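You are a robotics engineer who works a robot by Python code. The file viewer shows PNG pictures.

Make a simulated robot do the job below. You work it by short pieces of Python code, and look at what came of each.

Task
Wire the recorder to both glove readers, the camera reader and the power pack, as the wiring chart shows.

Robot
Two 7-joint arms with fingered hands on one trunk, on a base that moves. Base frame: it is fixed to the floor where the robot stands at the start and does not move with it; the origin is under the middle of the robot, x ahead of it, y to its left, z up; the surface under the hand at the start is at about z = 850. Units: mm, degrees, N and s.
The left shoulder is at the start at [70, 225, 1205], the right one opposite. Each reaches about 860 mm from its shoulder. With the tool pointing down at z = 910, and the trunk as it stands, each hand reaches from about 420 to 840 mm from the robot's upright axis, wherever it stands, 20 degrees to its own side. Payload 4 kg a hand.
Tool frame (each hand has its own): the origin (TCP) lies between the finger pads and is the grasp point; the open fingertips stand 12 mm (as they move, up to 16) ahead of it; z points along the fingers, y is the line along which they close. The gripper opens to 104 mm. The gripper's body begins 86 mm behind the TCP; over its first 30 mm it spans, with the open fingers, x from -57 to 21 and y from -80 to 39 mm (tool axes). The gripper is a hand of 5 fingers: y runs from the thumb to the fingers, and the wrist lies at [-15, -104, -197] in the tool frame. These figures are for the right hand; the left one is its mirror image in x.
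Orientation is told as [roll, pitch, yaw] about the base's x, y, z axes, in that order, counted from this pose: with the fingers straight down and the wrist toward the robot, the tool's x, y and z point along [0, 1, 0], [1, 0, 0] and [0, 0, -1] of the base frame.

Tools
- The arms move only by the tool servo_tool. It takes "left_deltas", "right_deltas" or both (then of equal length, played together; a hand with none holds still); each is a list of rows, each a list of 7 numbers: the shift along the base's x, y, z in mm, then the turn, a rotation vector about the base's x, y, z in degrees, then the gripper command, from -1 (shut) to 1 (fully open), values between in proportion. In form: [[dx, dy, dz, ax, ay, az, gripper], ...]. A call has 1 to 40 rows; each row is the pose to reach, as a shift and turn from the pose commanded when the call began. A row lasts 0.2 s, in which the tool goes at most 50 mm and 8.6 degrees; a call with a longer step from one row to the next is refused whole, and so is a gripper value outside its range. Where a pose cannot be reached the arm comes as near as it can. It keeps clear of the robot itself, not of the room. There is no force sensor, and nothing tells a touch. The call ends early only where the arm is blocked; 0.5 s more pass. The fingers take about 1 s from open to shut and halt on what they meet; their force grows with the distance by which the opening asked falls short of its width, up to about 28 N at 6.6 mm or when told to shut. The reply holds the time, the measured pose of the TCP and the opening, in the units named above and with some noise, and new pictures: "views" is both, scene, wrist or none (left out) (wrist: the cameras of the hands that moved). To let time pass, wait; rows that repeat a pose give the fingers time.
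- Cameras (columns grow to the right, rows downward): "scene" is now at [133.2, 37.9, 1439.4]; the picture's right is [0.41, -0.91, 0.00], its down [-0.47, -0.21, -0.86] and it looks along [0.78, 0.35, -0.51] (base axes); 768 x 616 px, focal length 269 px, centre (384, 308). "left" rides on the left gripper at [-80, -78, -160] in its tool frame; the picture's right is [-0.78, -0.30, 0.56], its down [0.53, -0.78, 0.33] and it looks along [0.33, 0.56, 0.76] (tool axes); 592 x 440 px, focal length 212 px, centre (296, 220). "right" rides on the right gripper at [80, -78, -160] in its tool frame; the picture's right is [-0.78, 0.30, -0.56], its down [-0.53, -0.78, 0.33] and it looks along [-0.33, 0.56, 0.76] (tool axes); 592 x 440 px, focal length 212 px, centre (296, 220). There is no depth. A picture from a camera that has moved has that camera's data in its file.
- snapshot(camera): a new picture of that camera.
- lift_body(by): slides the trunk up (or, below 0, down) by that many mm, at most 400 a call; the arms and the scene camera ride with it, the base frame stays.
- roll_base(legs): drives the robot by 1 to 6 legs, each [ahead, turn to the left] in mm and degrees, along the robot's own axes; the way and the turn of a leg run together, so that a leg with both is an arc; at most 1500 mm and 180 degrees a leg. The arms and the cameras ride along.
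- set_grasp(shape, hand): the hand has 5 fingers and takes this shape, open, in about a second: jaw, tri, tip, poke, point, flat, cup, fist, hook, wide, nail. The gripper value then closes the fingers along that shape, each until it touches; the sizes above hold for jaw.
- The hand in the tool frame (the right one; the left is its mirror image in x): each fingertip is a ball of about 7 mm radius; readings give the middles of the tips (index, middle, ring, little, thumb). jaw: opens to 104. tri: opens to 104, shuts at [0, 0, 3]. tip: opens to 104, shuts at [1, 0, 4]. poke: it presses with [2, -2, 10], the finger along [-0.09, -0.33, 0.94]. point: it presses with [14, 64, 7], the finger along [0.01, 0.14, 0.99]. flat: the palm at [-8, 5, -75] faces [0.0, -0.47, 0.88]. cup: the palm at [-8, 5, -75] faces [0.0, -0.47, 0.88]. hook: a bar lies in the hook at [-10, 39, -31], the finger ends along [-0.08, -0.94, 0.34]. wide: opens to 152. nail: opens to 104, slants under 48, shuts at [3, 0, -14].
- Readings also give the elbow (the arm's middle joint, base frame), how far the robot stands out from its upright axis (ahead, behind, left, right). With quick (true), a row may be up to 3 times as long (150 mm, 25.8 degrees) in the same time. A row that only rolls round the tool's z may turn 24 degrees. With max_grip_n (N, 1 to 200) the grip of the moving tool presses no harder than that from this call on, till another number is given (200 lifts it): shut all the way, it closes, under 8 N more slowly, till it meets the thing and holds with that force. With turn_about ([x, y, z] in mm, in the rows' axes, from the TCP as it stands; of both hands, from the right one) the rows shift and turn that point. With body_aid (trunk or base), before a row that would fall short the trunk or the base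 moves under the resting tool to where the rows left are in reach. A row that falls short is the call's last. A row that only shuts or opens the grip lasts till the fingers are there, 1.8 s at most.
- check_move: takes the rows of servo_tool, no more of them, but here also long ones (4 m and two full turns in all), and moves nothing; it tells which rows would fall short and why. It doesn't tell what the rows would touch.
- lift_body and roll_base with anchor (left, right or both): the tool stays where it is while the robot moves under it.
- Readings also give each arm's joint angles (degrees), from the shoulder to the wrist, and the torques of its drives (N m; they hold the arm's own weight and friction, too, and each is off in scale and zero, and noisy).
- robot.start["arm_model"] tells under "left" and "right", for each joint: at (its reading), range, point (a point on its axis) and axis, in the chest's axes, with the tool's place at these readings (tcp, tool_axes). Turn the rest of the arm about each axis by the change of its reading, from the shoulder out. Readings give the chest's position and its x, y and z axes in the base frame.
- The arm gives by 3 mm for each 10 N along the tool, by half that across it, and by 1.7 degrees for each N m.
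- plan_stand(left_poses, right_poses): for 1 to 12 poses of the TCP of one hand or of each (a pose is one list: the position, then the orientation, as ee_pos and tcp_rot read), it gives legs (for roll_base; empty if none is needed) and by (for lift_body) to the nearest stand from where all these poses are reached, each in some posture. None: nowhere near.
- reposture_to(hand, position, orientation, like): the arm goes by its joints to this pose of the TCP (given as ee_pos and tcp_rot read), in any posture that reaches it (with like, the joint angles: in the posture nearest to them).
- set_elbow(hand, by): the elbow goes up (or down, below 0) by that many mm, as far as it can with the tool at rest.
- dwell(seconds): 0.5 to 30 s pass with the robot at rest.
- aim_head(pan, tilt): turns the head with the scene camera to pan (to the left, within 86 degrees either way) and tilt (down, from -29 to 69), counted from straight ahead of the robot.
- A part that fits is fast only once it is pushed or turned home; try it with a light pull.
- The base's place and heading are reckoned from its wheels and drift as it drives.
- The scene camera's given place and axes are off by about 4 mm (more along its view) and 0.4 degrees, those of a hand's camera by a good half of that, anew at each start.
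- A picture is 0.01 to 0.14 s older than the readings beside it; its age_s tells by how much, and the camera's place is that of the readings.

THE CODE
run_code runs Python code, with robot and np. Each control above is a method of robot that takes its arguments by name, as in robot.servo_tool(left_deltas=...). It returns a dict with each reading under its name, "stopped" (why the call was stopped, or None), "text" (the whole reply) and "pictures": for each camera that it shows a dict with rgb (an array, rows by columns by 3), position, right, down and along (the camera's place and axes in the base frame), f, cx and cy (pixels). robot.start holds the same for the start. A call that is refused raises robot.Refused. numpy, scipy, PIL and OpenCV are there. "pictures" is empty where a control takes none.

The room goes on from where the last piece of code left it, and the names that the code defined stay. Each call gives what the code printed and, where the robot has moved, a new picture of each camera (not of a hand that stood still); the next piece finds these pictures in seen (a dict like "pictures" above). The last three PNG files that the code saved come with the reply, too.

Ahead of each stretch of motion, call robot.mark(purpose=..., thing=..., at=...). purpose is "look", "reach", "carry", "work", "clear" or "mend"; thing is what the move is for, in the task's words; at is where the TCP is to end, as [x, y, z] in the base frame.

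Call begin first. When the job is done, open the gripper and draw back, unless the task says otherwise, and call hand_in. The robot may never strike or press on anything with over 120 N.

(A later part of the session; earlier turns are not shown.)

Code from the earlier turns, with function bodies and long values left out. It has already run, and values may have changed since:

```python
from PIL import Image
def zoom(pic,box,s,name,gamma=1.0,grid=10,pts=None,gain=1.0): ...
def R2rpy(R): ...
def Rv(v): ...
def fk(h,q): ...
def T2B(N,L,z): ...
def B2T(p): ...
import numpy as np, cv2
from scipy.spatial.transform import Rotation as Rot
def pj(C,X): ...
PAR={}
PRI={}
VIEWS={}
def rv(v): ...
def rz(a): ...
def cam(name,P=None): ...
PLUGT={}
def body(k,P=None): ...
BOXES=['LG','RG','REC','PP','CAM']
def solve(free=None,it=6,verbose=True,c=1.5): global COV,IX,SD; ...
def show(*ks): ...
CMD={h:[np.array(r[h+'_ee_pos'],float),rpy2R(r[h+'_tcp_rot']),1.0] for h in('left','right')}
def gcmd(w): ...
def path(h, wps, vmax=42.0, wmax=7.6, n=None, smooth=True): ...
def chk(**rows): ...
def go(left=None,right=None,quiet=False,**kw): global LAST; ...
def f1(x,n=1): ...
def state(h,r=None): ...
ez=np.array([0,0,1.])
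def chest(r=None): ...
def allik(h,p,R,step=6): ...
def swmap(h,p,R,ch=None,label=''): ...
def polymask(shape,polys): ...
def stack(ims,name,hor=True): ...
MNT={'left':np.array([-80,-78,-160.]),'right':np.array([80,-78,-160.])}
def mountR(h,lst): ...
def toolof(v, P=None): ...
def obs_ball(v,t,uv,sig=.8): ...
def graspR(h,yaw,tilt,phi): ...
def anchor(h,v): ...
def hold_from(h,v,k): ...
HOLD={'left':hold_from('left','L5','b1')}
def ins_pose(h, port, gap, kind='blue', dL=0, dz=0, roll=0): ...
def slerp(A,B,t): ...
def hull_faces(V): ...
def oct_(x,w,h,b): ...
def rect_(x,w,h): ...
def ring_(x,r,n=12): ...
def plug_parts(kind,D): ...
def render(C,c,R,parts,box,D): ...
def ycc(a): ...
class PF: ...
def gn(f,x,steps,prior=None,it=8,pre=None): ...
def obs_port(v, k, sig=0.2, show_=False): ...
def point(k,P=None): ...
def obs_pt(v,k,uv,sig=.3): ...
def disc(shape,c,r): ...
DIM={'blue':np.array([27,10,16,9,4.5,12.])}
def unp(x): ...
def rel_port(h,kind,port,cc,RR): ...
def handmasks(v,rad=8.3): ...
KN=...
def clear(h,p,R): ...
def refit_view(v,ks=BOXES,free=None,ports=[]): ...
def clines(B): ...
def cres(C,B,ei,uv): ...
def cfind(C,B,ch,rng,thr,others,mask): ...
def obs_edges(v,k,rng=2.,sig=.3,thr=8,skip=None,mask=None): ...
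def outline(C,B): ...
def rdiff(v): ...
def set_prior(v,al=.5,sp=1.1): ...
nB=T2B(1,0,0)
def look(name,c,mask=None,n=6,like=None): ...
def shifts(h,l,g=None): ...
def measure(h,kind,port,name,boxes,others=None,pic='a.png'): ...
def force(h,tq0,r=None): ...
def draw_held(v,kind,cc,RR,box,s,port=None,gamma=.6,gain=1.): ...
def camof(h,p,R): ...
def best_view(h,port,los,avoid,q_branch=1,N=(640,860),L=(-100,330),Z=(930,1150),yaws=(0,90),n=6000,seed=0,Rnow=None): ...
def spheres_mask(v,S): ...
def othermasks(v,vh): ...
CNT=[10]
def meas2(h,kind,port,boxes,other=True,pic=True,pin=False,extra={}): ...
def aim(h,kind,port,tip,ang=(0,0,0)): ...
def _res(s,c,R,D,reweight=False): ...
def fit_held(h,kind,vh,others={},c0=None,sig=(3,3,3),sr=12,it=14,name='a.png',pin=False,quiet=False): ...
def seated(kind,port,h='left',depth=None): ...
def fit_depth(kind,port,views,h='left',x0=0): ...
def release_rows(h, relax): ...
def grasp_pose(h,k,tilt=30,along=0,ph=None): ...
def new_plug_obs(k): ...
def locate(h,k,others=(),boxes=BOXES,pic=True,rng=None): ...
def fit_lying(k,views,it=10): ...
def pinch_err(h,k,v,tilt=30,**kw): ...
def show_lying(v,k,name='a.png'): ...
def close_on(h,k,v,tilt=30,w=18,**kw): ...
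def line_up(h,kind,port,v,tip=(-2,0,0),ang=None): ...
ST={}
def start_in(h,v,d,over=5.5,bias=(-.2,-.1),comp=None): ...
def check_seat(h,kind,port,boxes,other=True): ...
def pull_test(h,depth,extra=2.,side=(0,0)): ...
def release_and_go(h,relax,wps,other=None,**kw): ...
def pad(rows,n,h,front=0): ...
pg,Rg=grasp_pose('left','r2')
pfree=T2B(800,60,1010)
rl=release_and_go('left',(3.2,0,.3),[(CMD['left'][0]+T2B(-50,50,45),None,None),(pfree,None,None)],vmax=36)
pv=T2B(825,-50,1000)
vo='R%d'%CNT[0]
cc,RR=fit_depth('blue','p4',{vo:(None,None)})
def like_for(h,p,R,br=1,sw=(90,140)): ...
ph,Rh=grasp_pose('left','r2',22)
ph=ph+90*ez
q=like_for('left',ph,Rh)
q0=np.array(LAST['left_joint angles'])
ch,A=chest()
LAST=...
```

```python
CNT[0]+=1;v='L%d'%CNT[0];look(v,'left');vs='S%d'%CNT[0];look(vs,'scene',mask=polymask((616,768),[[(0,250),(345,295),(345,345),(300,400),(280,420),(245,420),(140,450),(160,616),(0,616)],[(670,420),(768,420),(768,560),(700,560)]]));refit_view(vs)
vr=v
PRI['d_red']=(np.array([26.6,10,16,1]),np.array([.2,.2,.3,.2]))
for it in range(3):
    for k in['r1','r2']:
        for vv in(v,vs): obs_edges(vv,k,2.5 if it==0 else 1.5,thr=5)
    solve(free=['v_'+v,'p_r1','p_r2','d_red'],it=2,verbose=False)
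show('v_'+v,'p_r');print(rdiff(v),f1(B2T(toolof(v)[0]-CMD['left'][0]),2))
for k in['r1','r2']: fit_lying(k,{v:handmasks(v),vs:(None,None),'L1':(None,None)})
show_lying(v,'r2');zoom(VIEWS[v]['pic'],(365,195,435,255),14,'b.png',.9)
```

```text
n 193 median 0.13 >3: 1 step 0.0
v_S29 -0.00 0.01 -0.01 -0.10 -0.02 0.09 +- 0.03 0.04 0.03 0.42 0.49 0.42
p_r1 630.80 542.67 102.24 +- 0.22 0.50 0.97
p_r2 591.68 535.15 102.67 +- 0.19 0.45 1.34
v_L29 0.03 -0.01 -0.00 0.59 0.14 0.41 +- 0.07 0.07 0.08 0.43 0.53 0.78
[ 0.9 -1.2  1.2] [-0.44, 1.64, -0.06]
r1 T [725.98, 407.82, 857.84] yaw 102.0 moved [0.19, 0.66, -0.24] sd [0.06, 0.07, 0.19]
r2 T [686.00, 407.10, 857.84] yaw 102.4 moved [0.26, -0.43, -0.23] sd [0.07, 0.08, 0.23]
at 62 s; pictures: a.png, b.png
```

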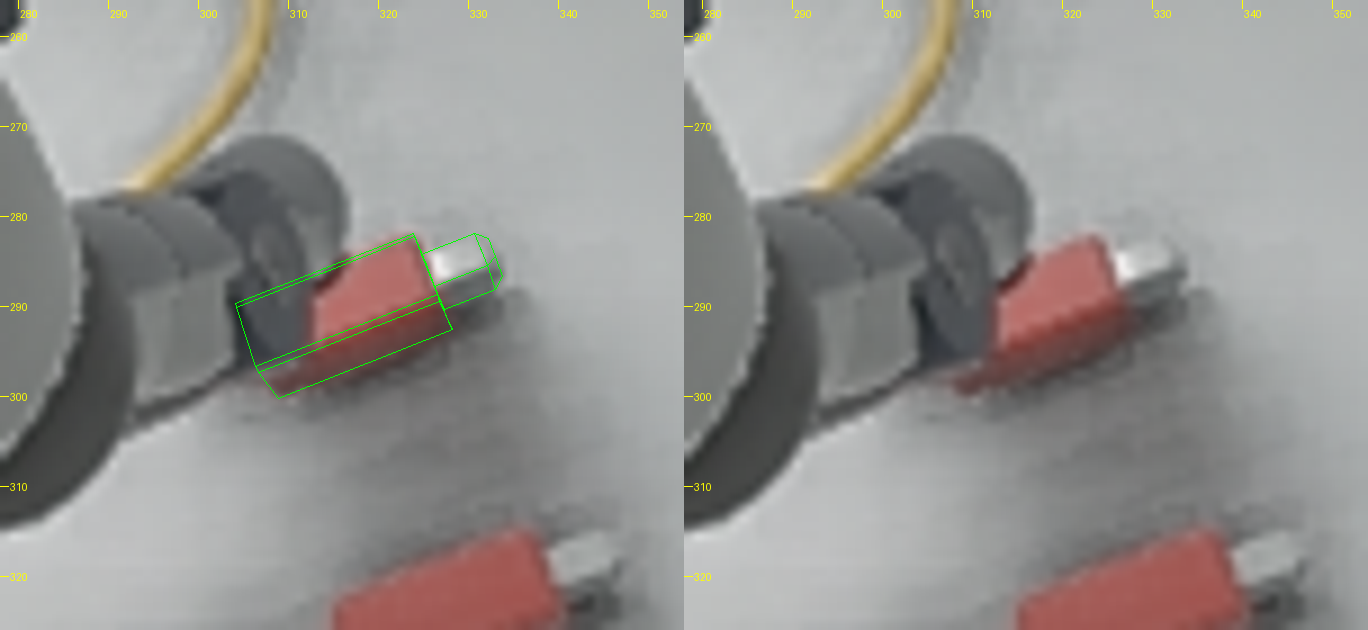

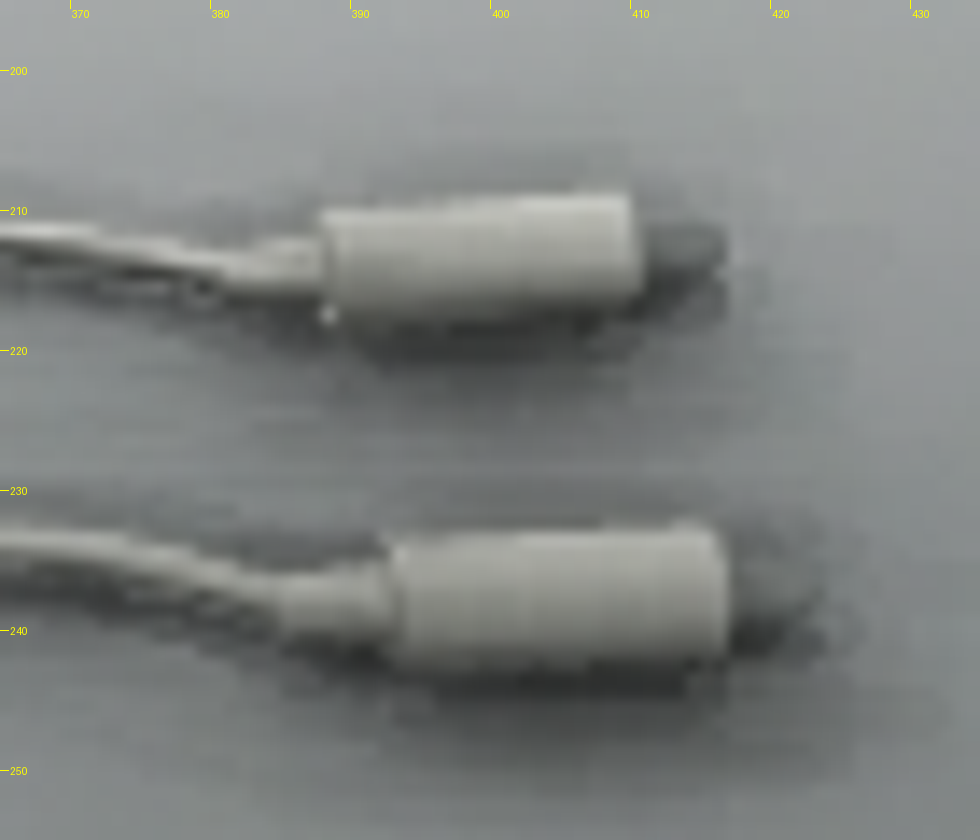

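```python
anchor('left',v)
pg,Rg=grasp_pose('left','r2')
rl=path('left',[(pg+30*ez,Rg,gcmd(21)),(pg+1*ez,Rg,gcmd(21))],vmax=14,wmax=5);rr=path('right',[(pv,None,None)],vmax=40)
n=max(len(rl),len(rr));rl=path('left',[(pg+30*ez,Rg,gcmd(21)),(pg+1*ez,Rg,gcmd(21))],vmax=14,wmax=5,n=n);rr=path('right',[(pv,None,None)],vmax=40,n=n)
r=chk(left=rl,right=rr)
if 'every row' in r['text']:
    go(left=rl,right=rr)
    def locate_on(h,ks):
        # no box in view: the lying plugs give the hand's place
        CNT[0]+=1;v=h[0].upper()+str(CNT[0]);look(v,h);occ=handmasks(v)
        VIEWS[v]['mask']=occ[0]|disc((440,592),pj(cam(v),toolof(v)[0]+toolof(v)[1]@VIEWS[v]['tips'][0])[0],9)|polymask((440,592),[[(x if h=='left' else 592-x,y) for x,y in[(0,268),(100,262),(170,210),(225,178),(255,182),(280,210),(280,250),(288,280),(290,315),(270,322),(225,308),(178,375),(165,440),(0,440)]]])
        z0=PAR['table'][0];e0=PAR['v_'+v].copy();B=[(np.r_[PAR['p_'+k][:2],z0+DIM[PLUGT[k]][2]/2],rz(PAR['p_'+k][2]),DIM[PLUGT[k]]) for k in ks]
        pfs=[PF(v,PLUGT[k],*b,VIEWS[v]['mask'],occ[1],pad=8) for k,b in zip(ks,B)]
        f=lambda x,rw:np.concatenate([q.res(b[0]-x,b[1],b[2],rw) for q,b in zip(pfs,B)])*.5
        def pre(x,i):
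            for q,b in zip(pfs,B):
                q.cs=8 if i<3 else 3
                if i in(2,4): q.setup(b[0]-x,b[1],b[2])
        x,sd,dx=gn(f,np.zeros(3),[.3,.3,.4],lambda x:x/.7,7,pre);PAR['v_'+v][3:]+=x
        print(' view shift',f1(x,2),f1(sd,2),'true-cmd',f1(B2T(toolof(v)[0]-CMD[h][0]),2));return v
    v=locate_on('left',['r1','r2']);fit_lying('r2',{v:handmasks(v)});pg,Rg,e=pinch_err('left','r2',v);show_lying(v,'r2')
```

```text
anchor shift [-0.44, 1.64, -0.06] [-0.07, -0.16, 0.04]
every row is in reach
left fingertips at the last pose, as now bent (base frame): [[576.0, 530.0, 860.0], [605.0, 503.0, 899.0], [613.0, 485.0, 898.0], [616.0, 473.0, 898.0], [610.0, 538.0, 860.0]]
right fingertips at the last pose, as now bent (base frame): [[871.0, 141.0, 1007.0], [878.0, 125.0, 1007.0], [883.0, 109.0, 1012.0], [883.0, 94.0, 1031.0], [765.0, 94.0, 988.0]]
left t 64.3 pos [592.5, 531.1, 862.9] T [685.8, 403.4, 862.9] rot [-30.1, -3.2, -167.6] dev(T) [-0.0, -1.9, 0.3] [0.1, 0.2, -0.0] gap 19.9
   q [95.7, 47.2, -133.7, 90.5, -78.9, 99.1, 48.3] tq [16.7, 0.28, 4.37, -0.22, -0.04, 0.55, 0.01] tips [-0.3, 17.0, 4.0] [-1.9, -19.1, 3.3] chest z 1206.0
right t 64.3 pos [818.6, 115.3, 998.3] T [825.2, -48.9, 998.3] rot [-3.2, -9.9, 21.0] dev(T) [0.2, 1.1, -1.7] [-0.2, 0.1, -0.0] gap 103.7
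   q [85.2, 27.8, -90.7, 118.2, -142.1, 85.9, -97.3] tq [15.52, 0.72, 7.13, 1.7, -0.97, -0.06, -0.03] tips [6.3, 57.6, 3.2] [-0.6, -58.8, 2.6] chest z 1206.0
 view shift [-0.29, 0.71, 0.58] [0.16, 0.08, 0.39] true-cmd [0.72, -0.86, 0.53]
r2 T [686.14, 407.26, 857.84] yaw 102.7 moved [0.11, 0.18, 0.24] sd [0.07, 0.06, 0.25]
 pinch error along, across, up [-1.03, -0.55, 1.54] turn [0.1, -0.1, -0.3]
at 64 s; pictures: scene, right, left, a.png
```

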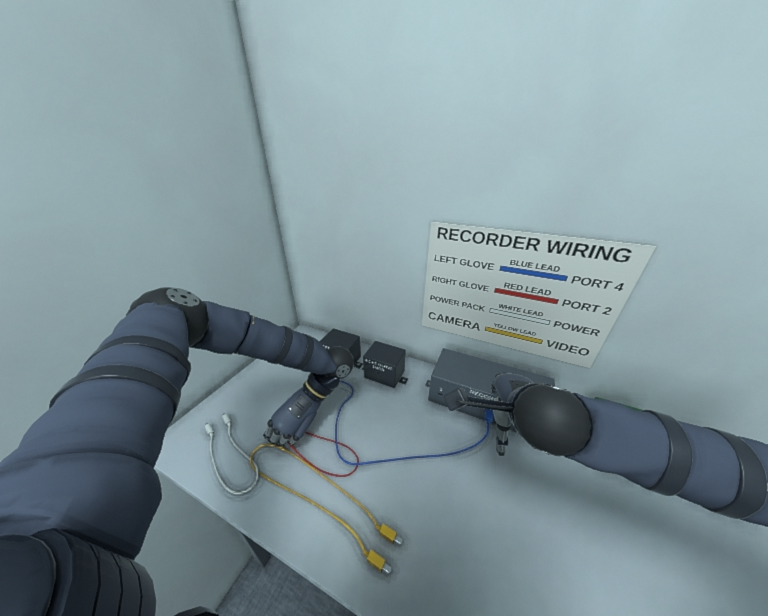

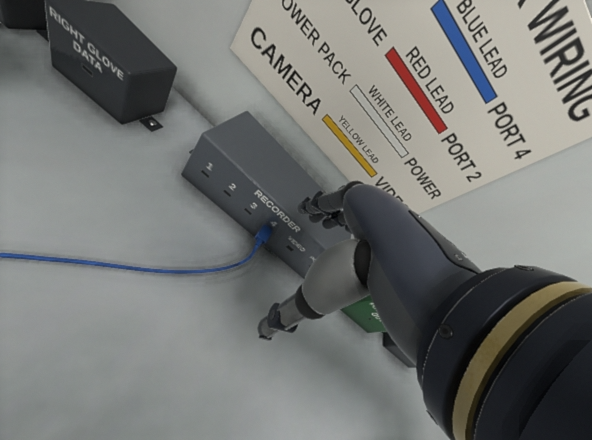

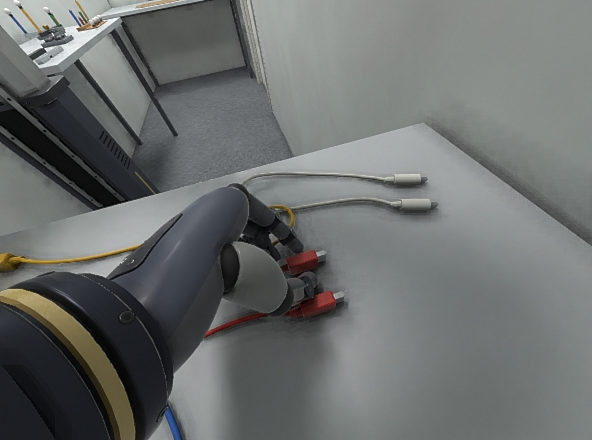

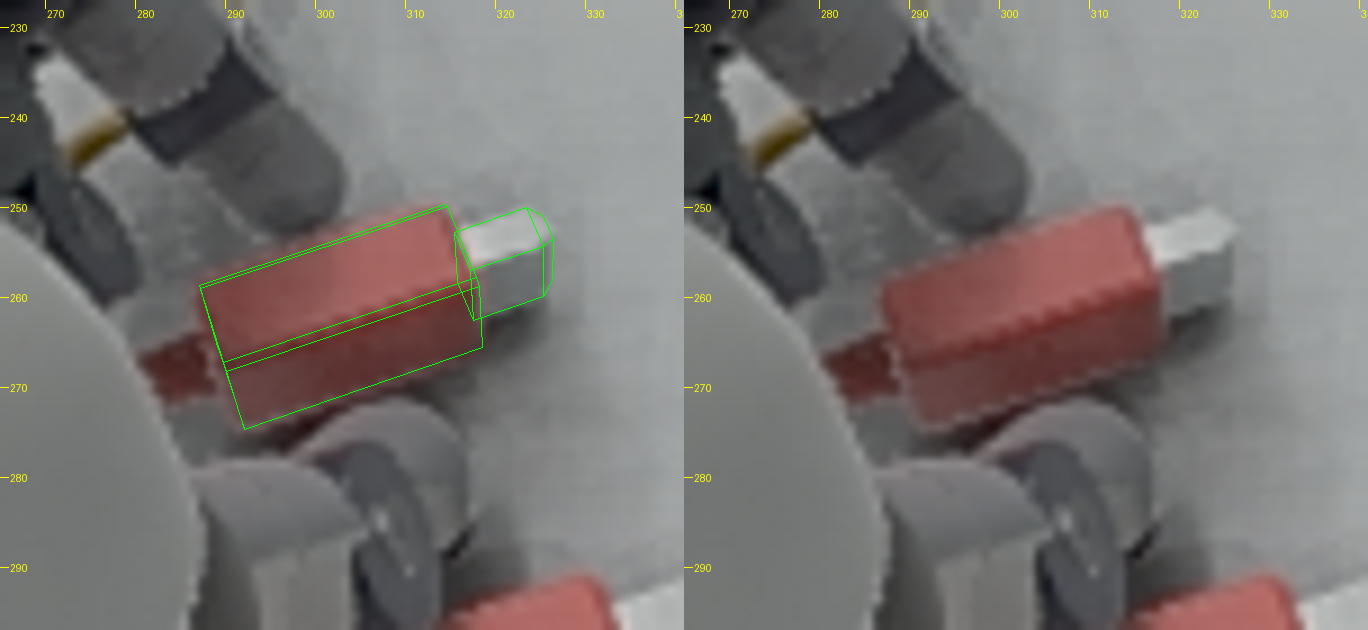

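```python
def close_on(h,k,v,tilt=30,w=18,loc=None,**kw):
    anchor(h,v);pg,Rg=grasp_pose(h,k,tilt,**kw)
    row=path(h,[(pg,Rg,gcmd(w))])[-1];r2=row.copy();r2[6]=-1
    go(**{h:[row,r2]})
    v=loc() if loc else locate(h,k);c,Rp,_,_=body(k);c=np.r_[c[:2],PAR['table'][0]+DIM[PLUGT[k]][2]/2];p,R=toolof(v)
    cc,RR,H=fit_held(h,PLUGT[k],v,c0=(R.T@(c-p),R.T@Rp),sig=(1.5,1.5,.7),name=None);HOLD[h]=H
    print(' plug moved',f1(Rp.T@(cc-c),2),f1(Rot.from_matrix(Rp.T@RR).as_rotvec(degrees=True)))
    u=pj(cam(v),cc)[0].astype(int);b=(u[0]-38,u[1]-35,u[0]+38,u[1]+35)
    stack([draw_held(v,PLUGT[k],cc,RR,b,9),zoom(VIEWS[v]['pic'],b,9,None,.6)],'a.png');return v
v=close_on('left','r2',v,loc=lambda:locate_on('left',['r1']))
HOLD['left']=(HOLD['left'][0]+[0,0,1.0],HOLD['left'][1])
pi,Ri=aim('left','red','RG',(-9,0,3.5));clear('left',pi,Ri)
p0,Ra,_=CMD['left']
wps=[(p0+T2B(3,-3,35),slerp(Ra,Ri,.03),None),(T2B(775,310,945),slerp(Ra,Ri,.6),None),(pi+T2B(-40,4,14),Ri,None),(pi,Ri,None)]
rows=path('left',wps,vmax=26,wmax=7.3);print(len(rows));r=chk(left=rows)
def sweep(h,rows,step=3):
    p0,Ra,_=CMD[h];sx=np.array([1,1,1] if h=='left' else [-1,1,1])
    for w in rows[::step]:
        p=p0+w[:3];R=Rv(w[3:6])@Ra;print(f1(B2T(p),0),'wrist',f1(B2T(p+R@([15,-104,-197]*sx)),0),'cam',f1(B2T(p+R@MNT[h]),0),'low',round(((KN*sx)@R.T+p)[:,2].min()-850))
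sweep('left',rows)
```

```text
anchor shift [0.72, -0.86, 0.53] [0.14, 0.13, -0.06]
left t 65.8 pos [592.3, 533.1, 862.7] T [686.0, 405.4, 862.7] rot [-30.1, -3.0, -167.2] dev(T) [0.0, -0.0, 1.1] [0.1, 0.0, 0.1] gap 4.4
   q [95.5, 47.4, -133.7, 90.3, -78.8, 99.0, 48.4] tq [15.68, -0.22, 4.12, -0.67, 0.07, 0.59, -0.03] tips [-1.1, 9.6, 3.4] [-2.3, -9.9, 3.1] chest z 1205.9
 view shift [-0.23, 0.13, -0.00] [0.18, 0.10, 0.56] true-cmd [-0.23, 0.41, 0.65]
 x [0.17, 0.46, 0.20, -1.84, 6.75, 3.83] sd [0.15, 0.32, 0.56, 1.40, 1.38, 0.82] last [-0.07, -0.14, 0.23, -0.17, 0.64, 0.39]
 tips in plug frame [1.4, 9.5, 2.8, 1.1, -10.0, 2.0] plug in tool [0.8, -0.2, 4.4] turn vs nominal [-4.9, 7.0, 3.5]
 plug moved [0.17, 0.46, 0.20] [-1.8, 6.8, 3.8]
 knuckles over table [8.3, 6.7, 10.1, 17.0, 8.3, 9.6, 14.4, 18.1, 28.4] camera [856.3, 427.4, 987.0]
22
every row is in reach
left fingertips at the last pose, as now bent (base frame): [[828.0, 429.0, 886.0], [779.0, 459.0, 900.0], [762.0, 451.0, 902.0], [750.0, 447.0, 901.0], [827.0, 428.0, 905.0]]
[686, 405, 869] wrist [800, 296, 1028] cam [773, 397, 1044] low 16
[701, 389, 917] wrist [772, 288, 1103] cam [759, 393, 1103] low 61
[727, 358, 935] wrist [733, 287, 1146] cam [744, 389, 1126] low 75
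[755, 328, 943] wrist [701, 302, 1158] cam [739, 395, 1126] low 80
[783, 303, 944] wrist [682, 333, 1141] cam [747, 408, 1105] low 77
[806, 285, 934] wrist [676, 373, 1093] cam [762, 425, 1062] low 55
[847, 264, 912] wrist [710, 403, 1022] cam [810, 432, 1004] low 23
[893, 259, 895] wrist [757, 398, 1005] cam [856, 427, 987] low 7
at 66 s; pictures: scene, left, a.png
```

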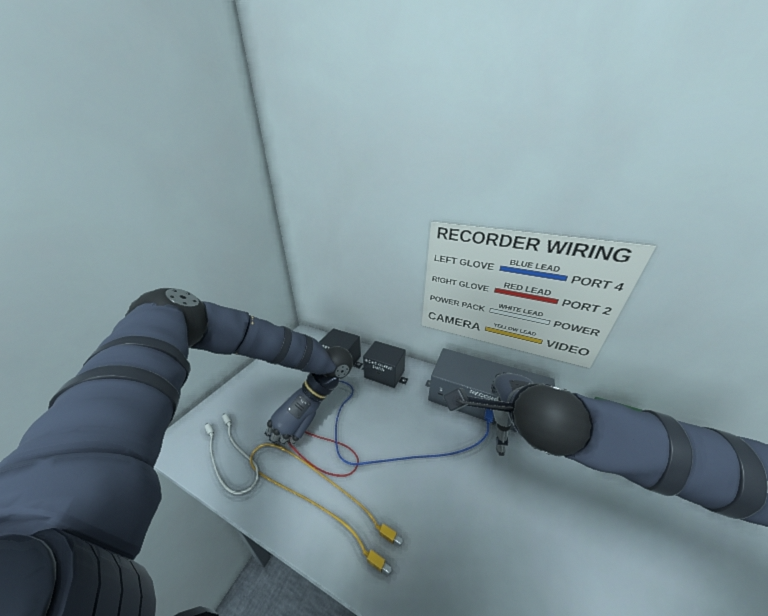

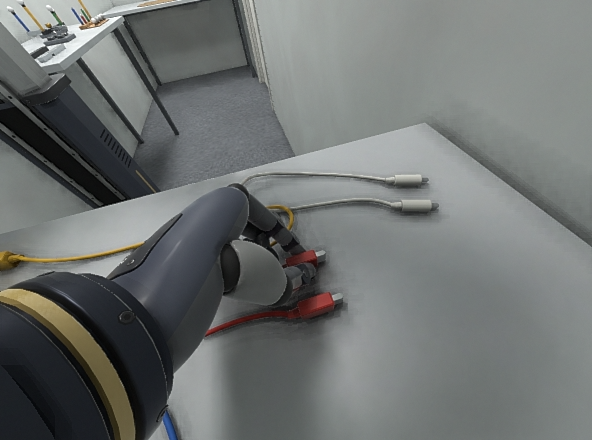

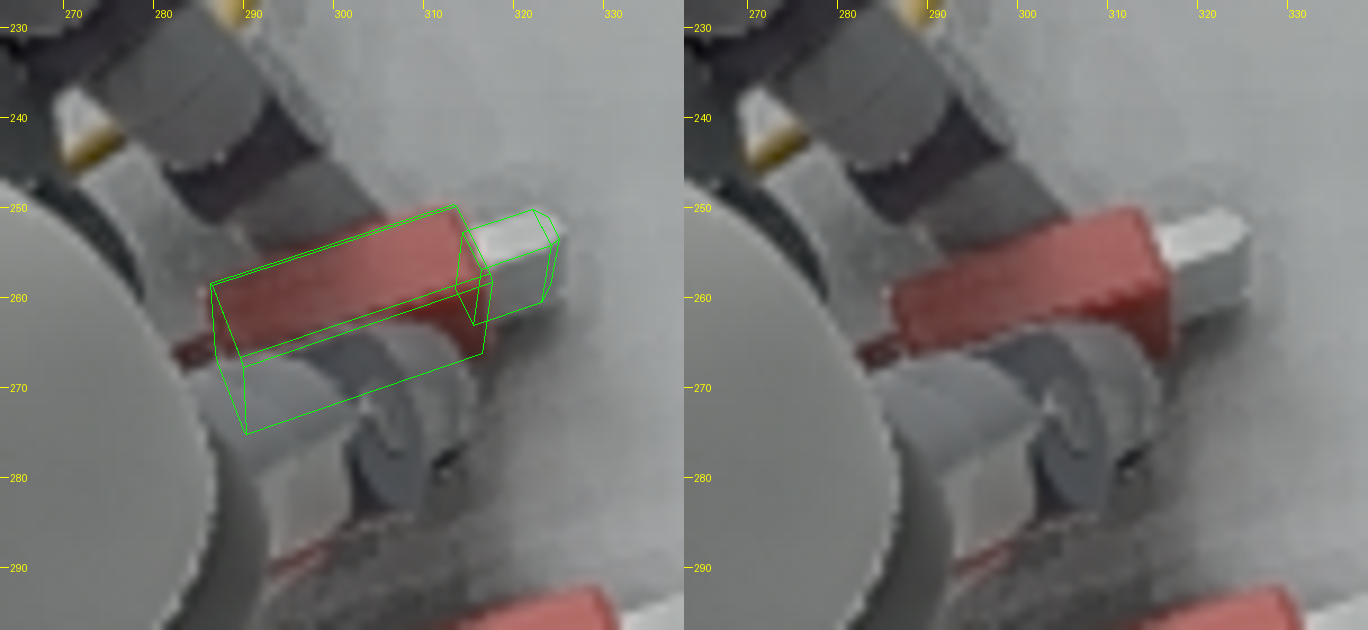

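```python
def refit_grip(h,k,v):
    c,Rp,_,_=body(k);c=np.r_[c[:2],PAR['table'][0]+DIM[PLUGT[k]][2]/2];p,R=toolof(v)
    cc,RR,H=fit_held(h,PLUGT[k],v,c0=(R.T@(c-p),R.T@Rp),sig=(1.5,1.5,.7),sr=2,name=None);HOLD[h]=H
    print(' plug moved',f1(Rp.T@(cc-c),2),f1(Rot.from_matrix(Rp.T@RR).as_rotvec(degrees=True)))
    u=pj(cam(v),cc)[0].astype(int);b=(u[0]-38,u[1]-35,u[0]+38,u[1]+35)
    stack([draw_held(v,PLUGT[k],cc,RR,b,9),zoom(VIEWS[v]['pic'],b,9,None,.6)],'a.png')
v=locate_on('left',['r1']);refit_grip('left','r2',v)
```

```text
view shift [-0.22, 0.11, 0.04] [0.18, 0.10, 0.56] true-cmd [-0.22, 0.39, 0.69]
 x [0.54, 0.97, -0.57, -1.01, 2.22, 1.34] sd [0.13, 0.30, 0.55, 1.16, 1.02, 0.61] last [0.03, 0.01, 0.04, 0.05, -0.34, -0.24]
 tips in plug frame [0.8, 9.1, 3.4, 1.3, -10.5, 2.8] plug in tool [0.9, 0.3, 5.4] turn vs nominal [-4.1, 2.4, 1.1]
 plug moved [0.54, 0.97, -0.57] [-1.0, 2.2, 1.3]
at 66 s; pictures: a.png
```

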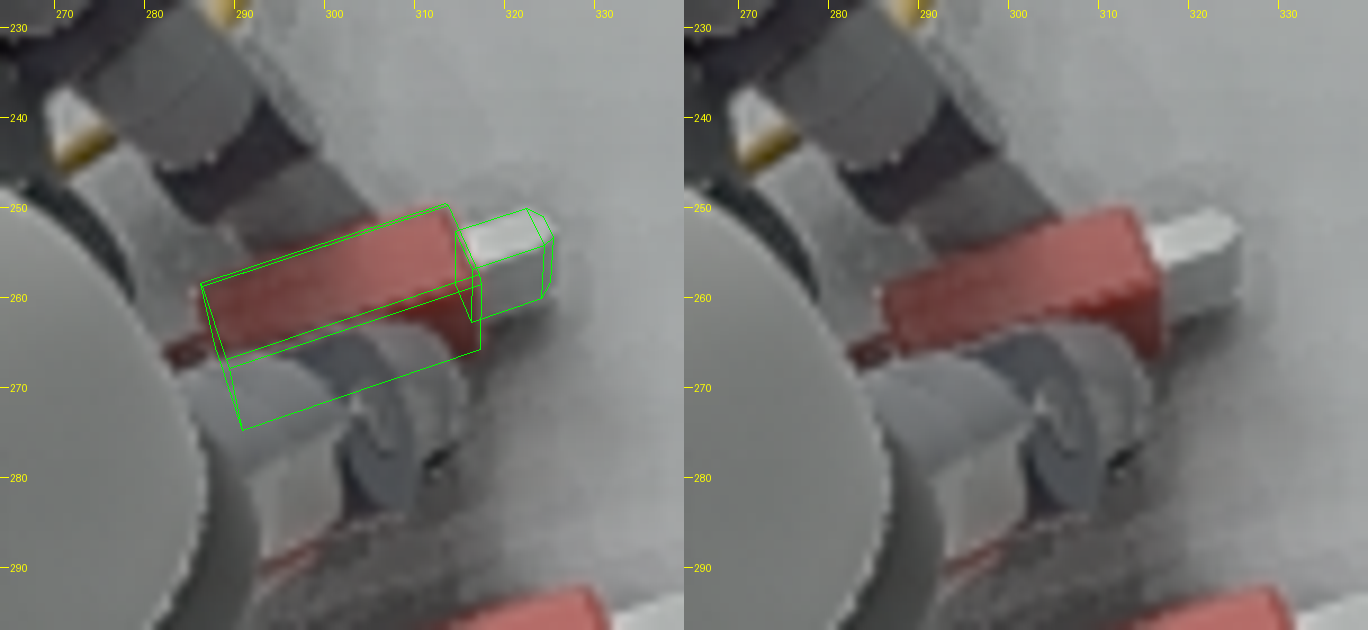

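```python
def hold_lying(h,k,v):
    c,Rp,_,_=body(k);c=np.r_[c[:2],PAR['table'][0]+DIM[PLUGT[k]][2]/2];p,R=toolof(v);HOLD[h]=(R.T@(c-p),R.T@Rp)
hold_lying('left','r2',v);print(HOLD['left'][0])
pi,Ri=aim('left','red','RG',(-9,0,4));clear('left',pi,Ri)
wps=[(p0+T2B(3,-3,35),slerp(Ra,Ri,.03),None),(T2B(775,310,945),slerp(Ra,Ri,.6),None),(pi+T2B(-40,4,14),Ri,None),(pi,Ri,None)]
rows=path('left',wps,vmax=26,wmax=7.3)
robot.mark(purpose='carry',thing='red lead to the right glove reader',at=pi.tolist())
go(left=rows);print(B2T(LAST['left_elbow']))
vh,d,a=meas2('left','red','RG',['LG','RG','REC'])
```

```text
[ 1.  -0.6  4.5]
 knuckles over table [8.0, 7.6, 12.3, 20.4, 9.6, 12.2, 14.1, 22.1, 28.3] camera [883.8, 432.7, 983.1]
left t 70.7 pos [826.4, 427.3, 894.9] T [894.6, 255.4, 894.9] rot [-23.6, 86.8, 107.9] dev(T) [0.1, -3.2, -0.6] [0.1, 0.2, 0.0] gap 4.4
   q [76.3, 64.0, -106.8, 83.0, -31.3, 33.2, -85.9] tq [16.63, 2.94, 6.91, 0.33, 0.1, -0.09, 0.15] tips [-1.1, 9.6, 3.4] [1.4, -11.1, 2.8] chest z 1206.0
[ 525.4  488.1 1163.6]
n 149 median 0.2 >3: 0 step 0.001
v_L33 0.04 -0.03 -0.08 -1.08 0.43 0.22 +- 0.03 0.06 0.04 0.20 0.17 0.15
n 97 median 0.17 >3: 1 step 0.002
v_R33 0.00 0.03 -0.05 0.03 0.31 -1.79 +- 0.05 0.07 0.06 0.48 0.37 0.47
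 true-cmd [0.61, -2.03, -1.29]
 x [-0.65, 0.86, -0.38, 5.59, -2.54, -5.17] sd [0.05, 0.05, 0.06, 0.54, 0.25, 0.20] last [0.01, 0.03, 0.02, 0.62, 0.05, -0.26]
 tips in plug frame [1.1, 9.6, 2.0, 0.6, -11.2, 2.2] plug in tool [1.8, 0.2, 4.6] turn vs nominal [2.5, -2.6, -5.3]
 tip rel. RG: N,L,z [-9.14, -1.48, 3.89] turn about N,L,z [5.6, -5.1, 2.6]
at 71 s; pictures: scene, left, a.png
```

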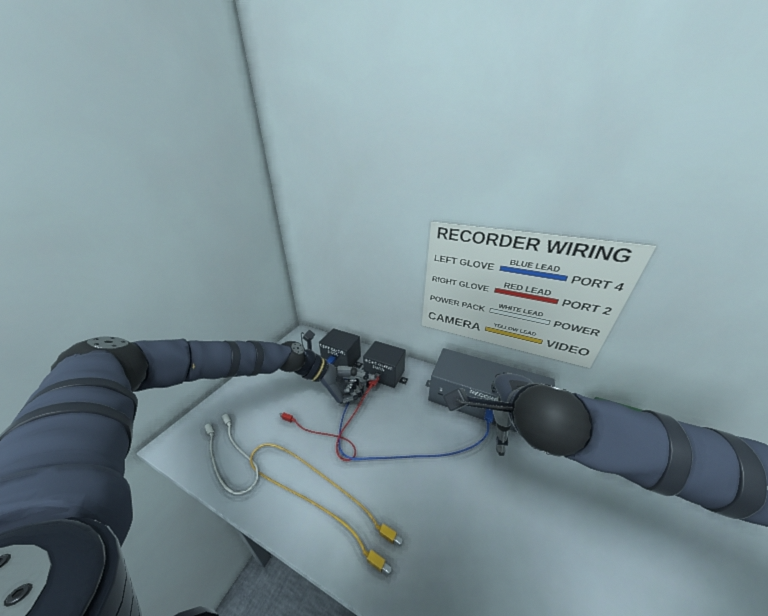

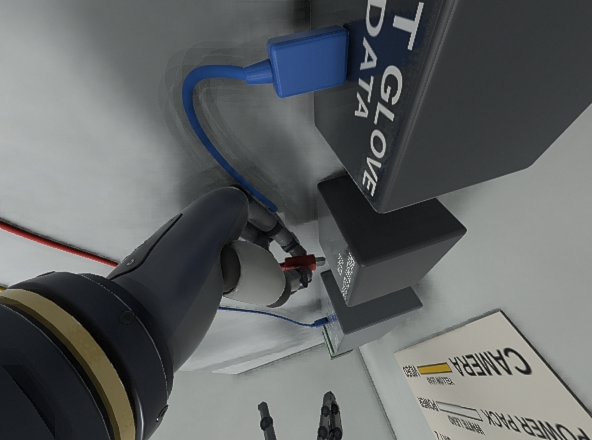

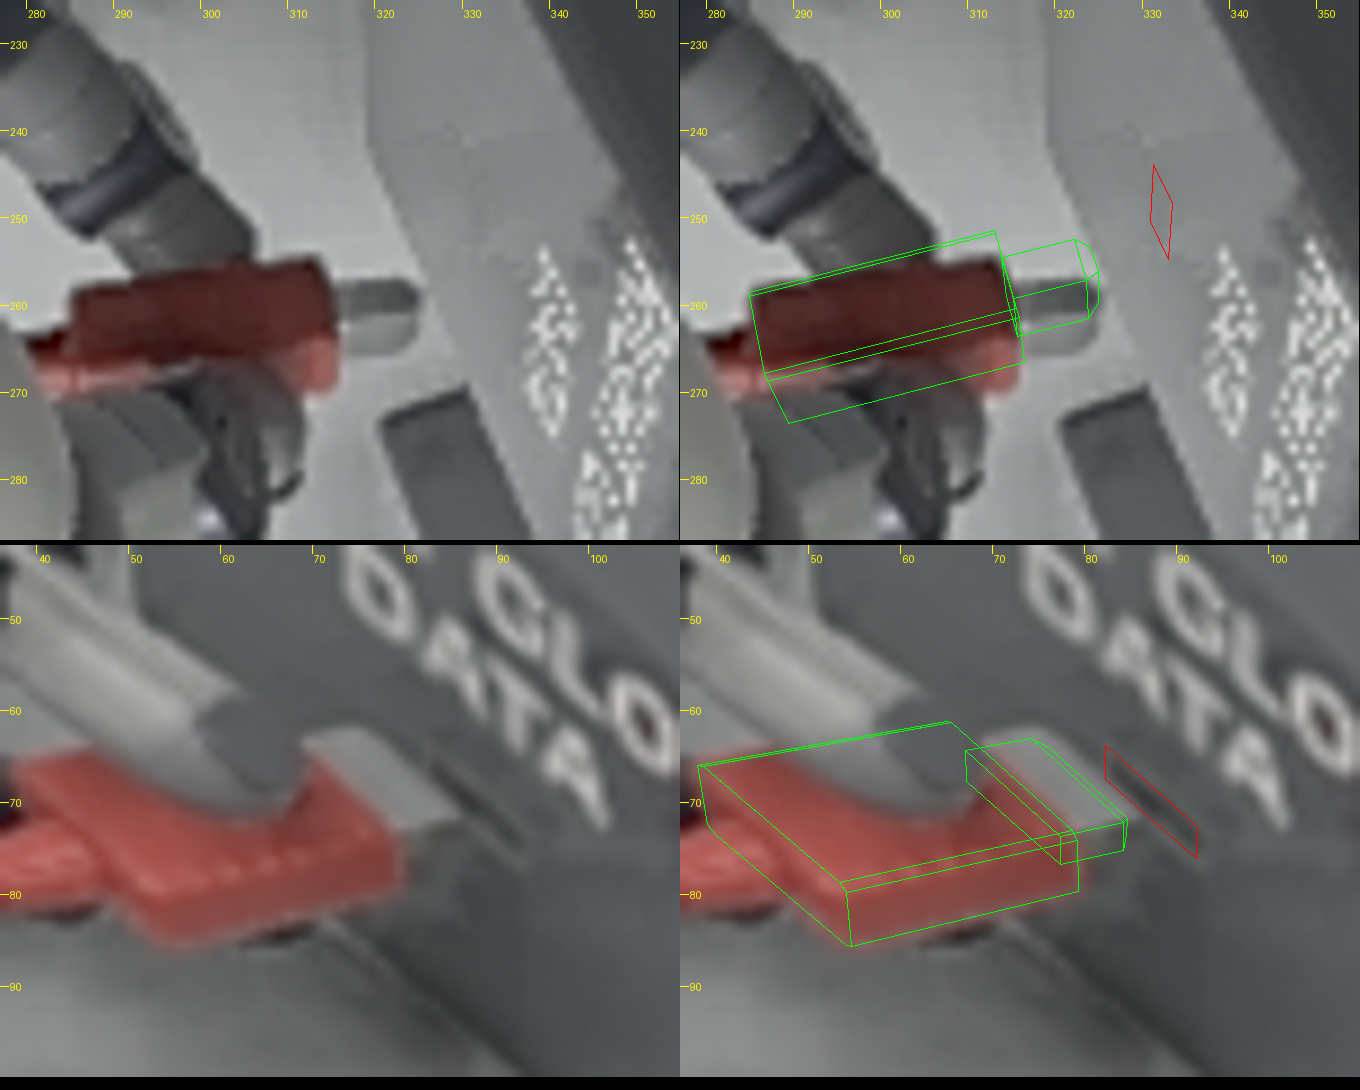

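```python
def cost_held(h,kind,vh,others,H):
    p,R=toolof(vh);c=p+R@H[0];Rp=R@H[1];D=DIM[kind];tot=0;n=0
    for v,m in [(vh,handmasks(vh))]+list(others.items()):
        q=PF(v,kind,c,Rp,D,*m,pad=7);r=q.model(c,Rp,D)
        for x,s in zip(r,[5,2,2]): tot+=np.log1p((x/s/3)**2).sum();n+=len(x)
    return tot/n
def best_start(h,kind,vh,others):
    c,Rp=HOLD[h];out=[]
    for a in(-14,-9,-4.5,0,4.5,9,14):
        for b in(-8,0,8):
            for t in(-1.2,0,1.2):
                H=(c+Rp@[0,t,0],Rp@rv([0,b,a]));out.append((cost_held(h,kind,vh,others,H),a,b,t,H))
    out.sort(key=lambda o:o[0]);print(' start',[(round(o[0],3),)+o[1:4] for o in out[:3]]);return out[0][4]
_fit_held0=fit_held
def fit2(h,kind,vh,oth,port,pic=True):
    H0=best_start(h,kind,vh,oth)
    cc,RR,H=_fit_held0(h,kind,vh,oth,c0=H0,name=None,it=12);print(' cost',round(cost_held(h,kind,vh,oth,H),3));d,a=rel_port(h,kind,port,cc,RR);HOLD[h]=H
    ims=[]
    for v in [vh]+list(oth):
        u=pj(cam(v),np.array([cc,point(port)]))[0];m=u.mean(0).astype(int);w=int(max(np.abs(u[0]-u[1]).max()/2+24,30));bx=(m[0]-w,m[1]-int(w*.8),m[0]+w,m[1]+int(w*.8));s=340/w
        ims.append([zoom(VIEWS[v]['pic'],bx,s,None,.6),draw_held(v,kind,cc,RR,bx,s,port)])
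    W=Image.new('RGB',(1360,545*len(ims)))
    for i,q in enumerate(ims):
        for j,im in enumerate(q): W.paste(im,(680*j,545*i))
    W.save('a.png');return d,a
def two_views(h,boxes,other=True):
    CNT[0]+=1;o='right' if h=='left' else 'left';vh=h[0].upper()+str(CNT[0]);look(vh,h);refit_view(vh,boxes)
    vo=(o[0].upper() if other is True else 'S')+str(CNT[0]);look(vo,o if other is True else 'scene')
    p,R=toolof(vh);K=np.array([[0,0,0],[0,-20,-20],[0,20,-20],[0,-35,-55],[0,20,-60],[25,15,-45],[45,10,-60],[15,-25,-100],[15,-60,-140],[15,-104,-197],[-80,-78,-160],[-40,-85,-170]],float)*([1,1,1] if h=='left' else [-1,1,1])
    VIEWS[vo]['mask']=spheres_mask(vo,[(p+R@k,r) for k,r in zip(K,[26,20,22,30,28,28,28,55,55,60,35,30])])|VIEWS[vo].get('mask',False);refit_view(vo,boxes if other is True else BOXES)
    print(' true-cmd',f1(B2T(p-CMD[h][0]),2));return vh,vo
def meas2(h,kind,port,boxes,other=True):
    vh,vo=two_views(h,boxes,other);return (vh,)+fit2(h,kind,vh,{vo:othermasks(vo,vh)},port)
d,a=fit2('left','red','L33',{'R33':othermasks('R33','L33')},'RG')
cc,RR=seated('blue','LG');bx=(235,10,375,110)
stack([zoom(VIEWS['L33']['pic'],bx,7,None,.7),draw_held('L33','blue',cc,RR,bx,7,'LG',.7)],'b.png',False)
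```

```text
start [(np.float64(0.23), -9, 8, 0), (np.float64(0.231), -9, 0, -1.2), (np.float64(0.233), -4.5, 0, -1.2)]
 x [-0.34, -1.02, -0.64, 0.72, -4.50, 2.97] sd [0.04, 0.05, 0.06, 0.50, 0.22, 0.17] last [-0.00, -0.00, 0.00, 0.05, 0.01, 0.00]
 tips in plug frame [0.4, 10.7, 2.5, 2.1, -10.1, 3.0] plug in tool [2.7, -0.7, 4.8] turn vs nominal [3.3, 1.0, -11.3]
 cost 0.183
 tip rel. RG: N,L,z [-10.07, -3.79, 6.94] turn about N,L,z [6.5, -10.9, -1.1]
at 71 s; pictures: a.png, b.png
```

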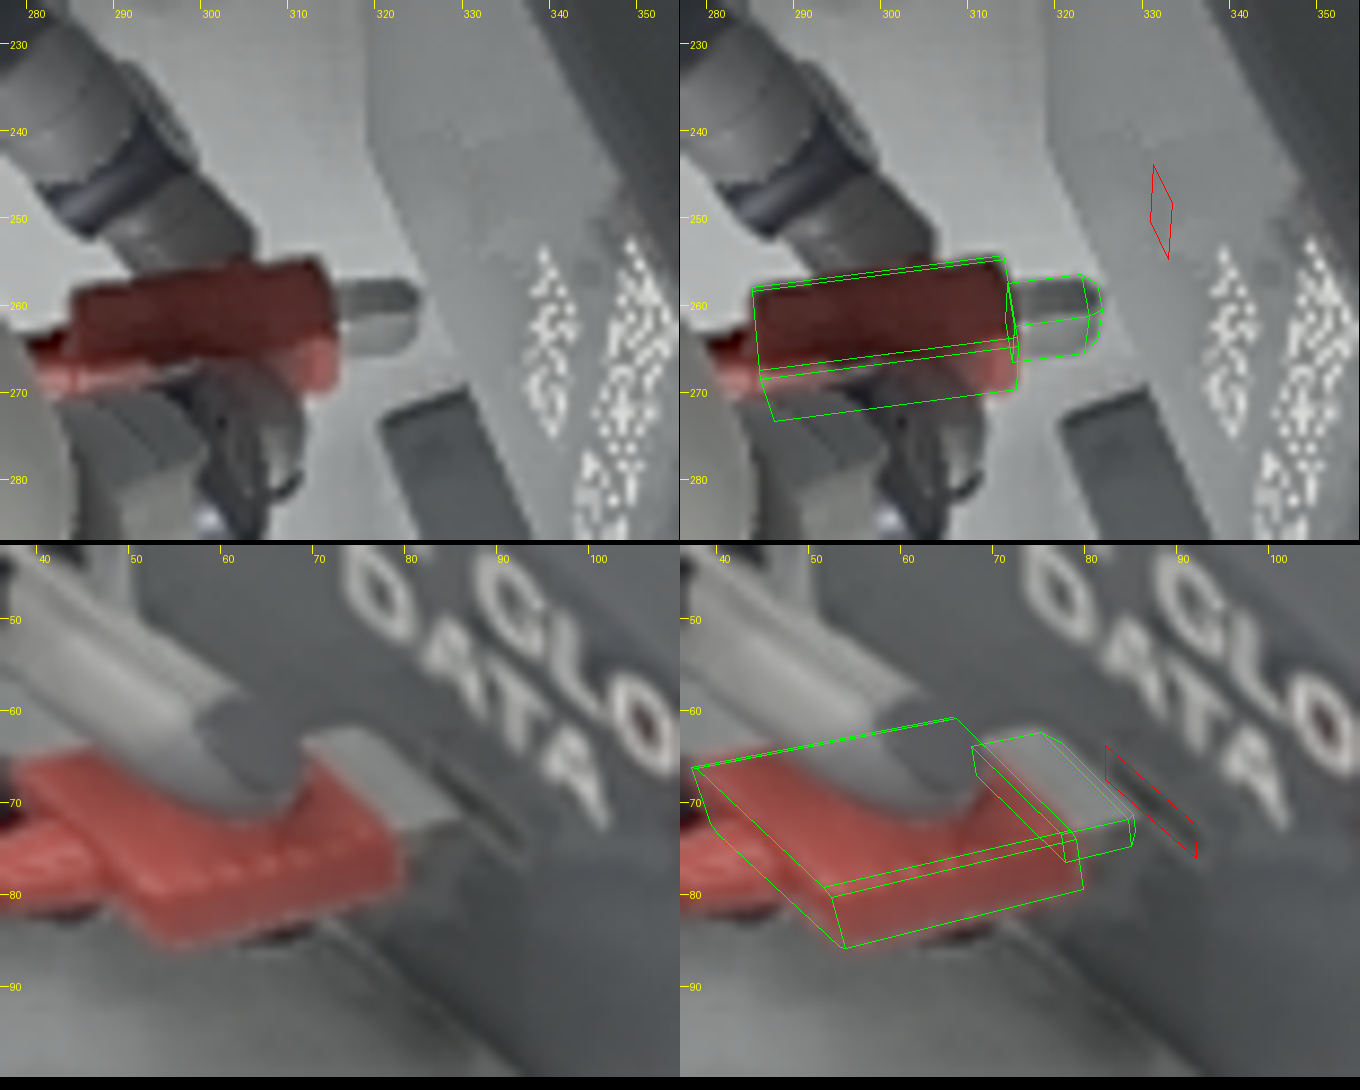

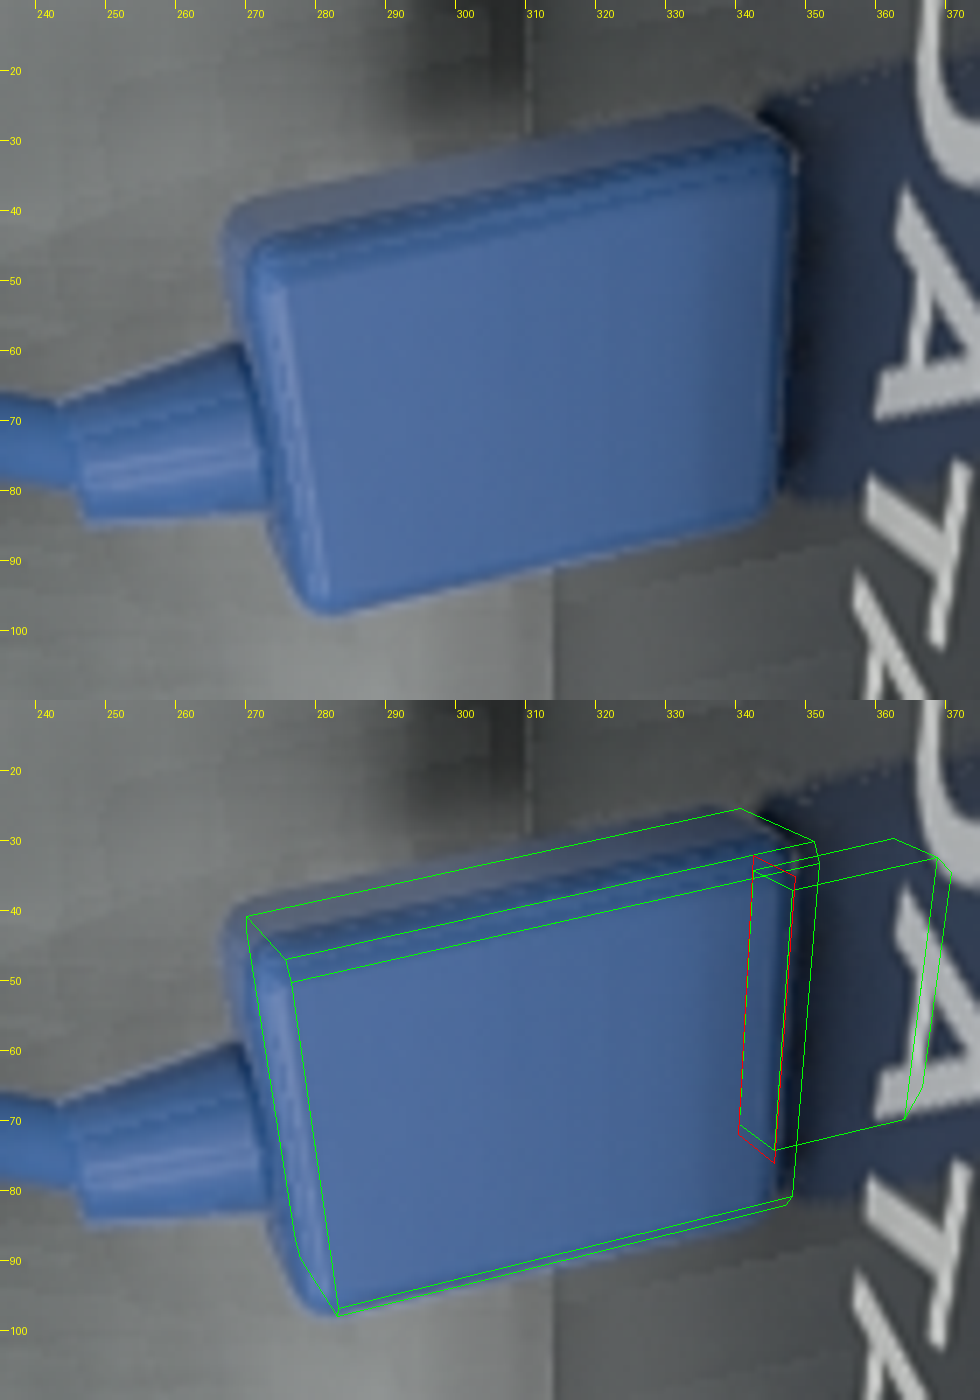

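```python
line_up('left','red','RG','L33',tip=(-2.5,0,0),ang=(1,0,.5))
vh,d,a=meas2('left','red','RG',['LG','RG','REC'])
```

```text
anchor shift [0.61, -2.03, -1.29] [0.03, 0.10, 0.06]
 knuckles over table [3.4, 6.6, 14.9, 26.3, 9.3, 15.4, 9.0, 28.9, 24.1] camera [901.1, 441.0, 962.7]
left t 72.2 pos [832.2, 434.0, 891.6] T [901.6, 260.8, 891.6] rot [71.1, 78.9, -155.7] dev(T) [-0.4, 1.4, 0.6] [0.1, -0.4, 0.2] gap 4.6
   q [77.1, 60.8, -107.3, 75.9, -27.8, 43.3, -78.5] tq [16.64, 2.17, 6.49, -0.3, 0.28, 0.01, 0.13] tips [-1.1, 9.6, 3.4] [1.4, -11.1, 2.8] chest z 1205.9
n 137 median 0.17 >3: 0 step 0.001
v_L34 0.07 -0.03 -0.02 -1.27 0.18 -0.48 +- 0.03 0.06 0.04 0.21 0.28 0.15
n 98 median 0.16 >3: 0 step 0.015
v_R34 0.01 0.04 -0.06 -0.00 0.31 -1.65 +- 0.05 0.07 0.06 0.47 0.37 0.47
 true-cmd [0.24, 1.71, 0.28]
 start [(np.float64(0.169), 0, 0, 0), (np.float64(0.209), 4.5, 0, 0), (np.float64(0.224), 0, 8, 0)]
 x [0.08, -0.11, 0.28, 1.45, 0.09, 0.42] sd [0.04, 0.04, 0.06, 0.49, 0.25, 0.17] last [-0.00, -0.01, -0.00, 0.08, -0.01, 0.03]
 tips in plug frame [0.4, 10.9, 2.0, 1.9, -9.9, 3.0] plug in tool [2.5, -0.8, 4.6] turn vs nominal [4.8, 0.9, -10.9]
 cost 0.165
 tip rel. RG: N,L,z [-2.17, 2.02, 0.31] turn about N,L,z [2.6, 0.2, 0.6]
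at 72 s; pictures: scene, left, a.png
```

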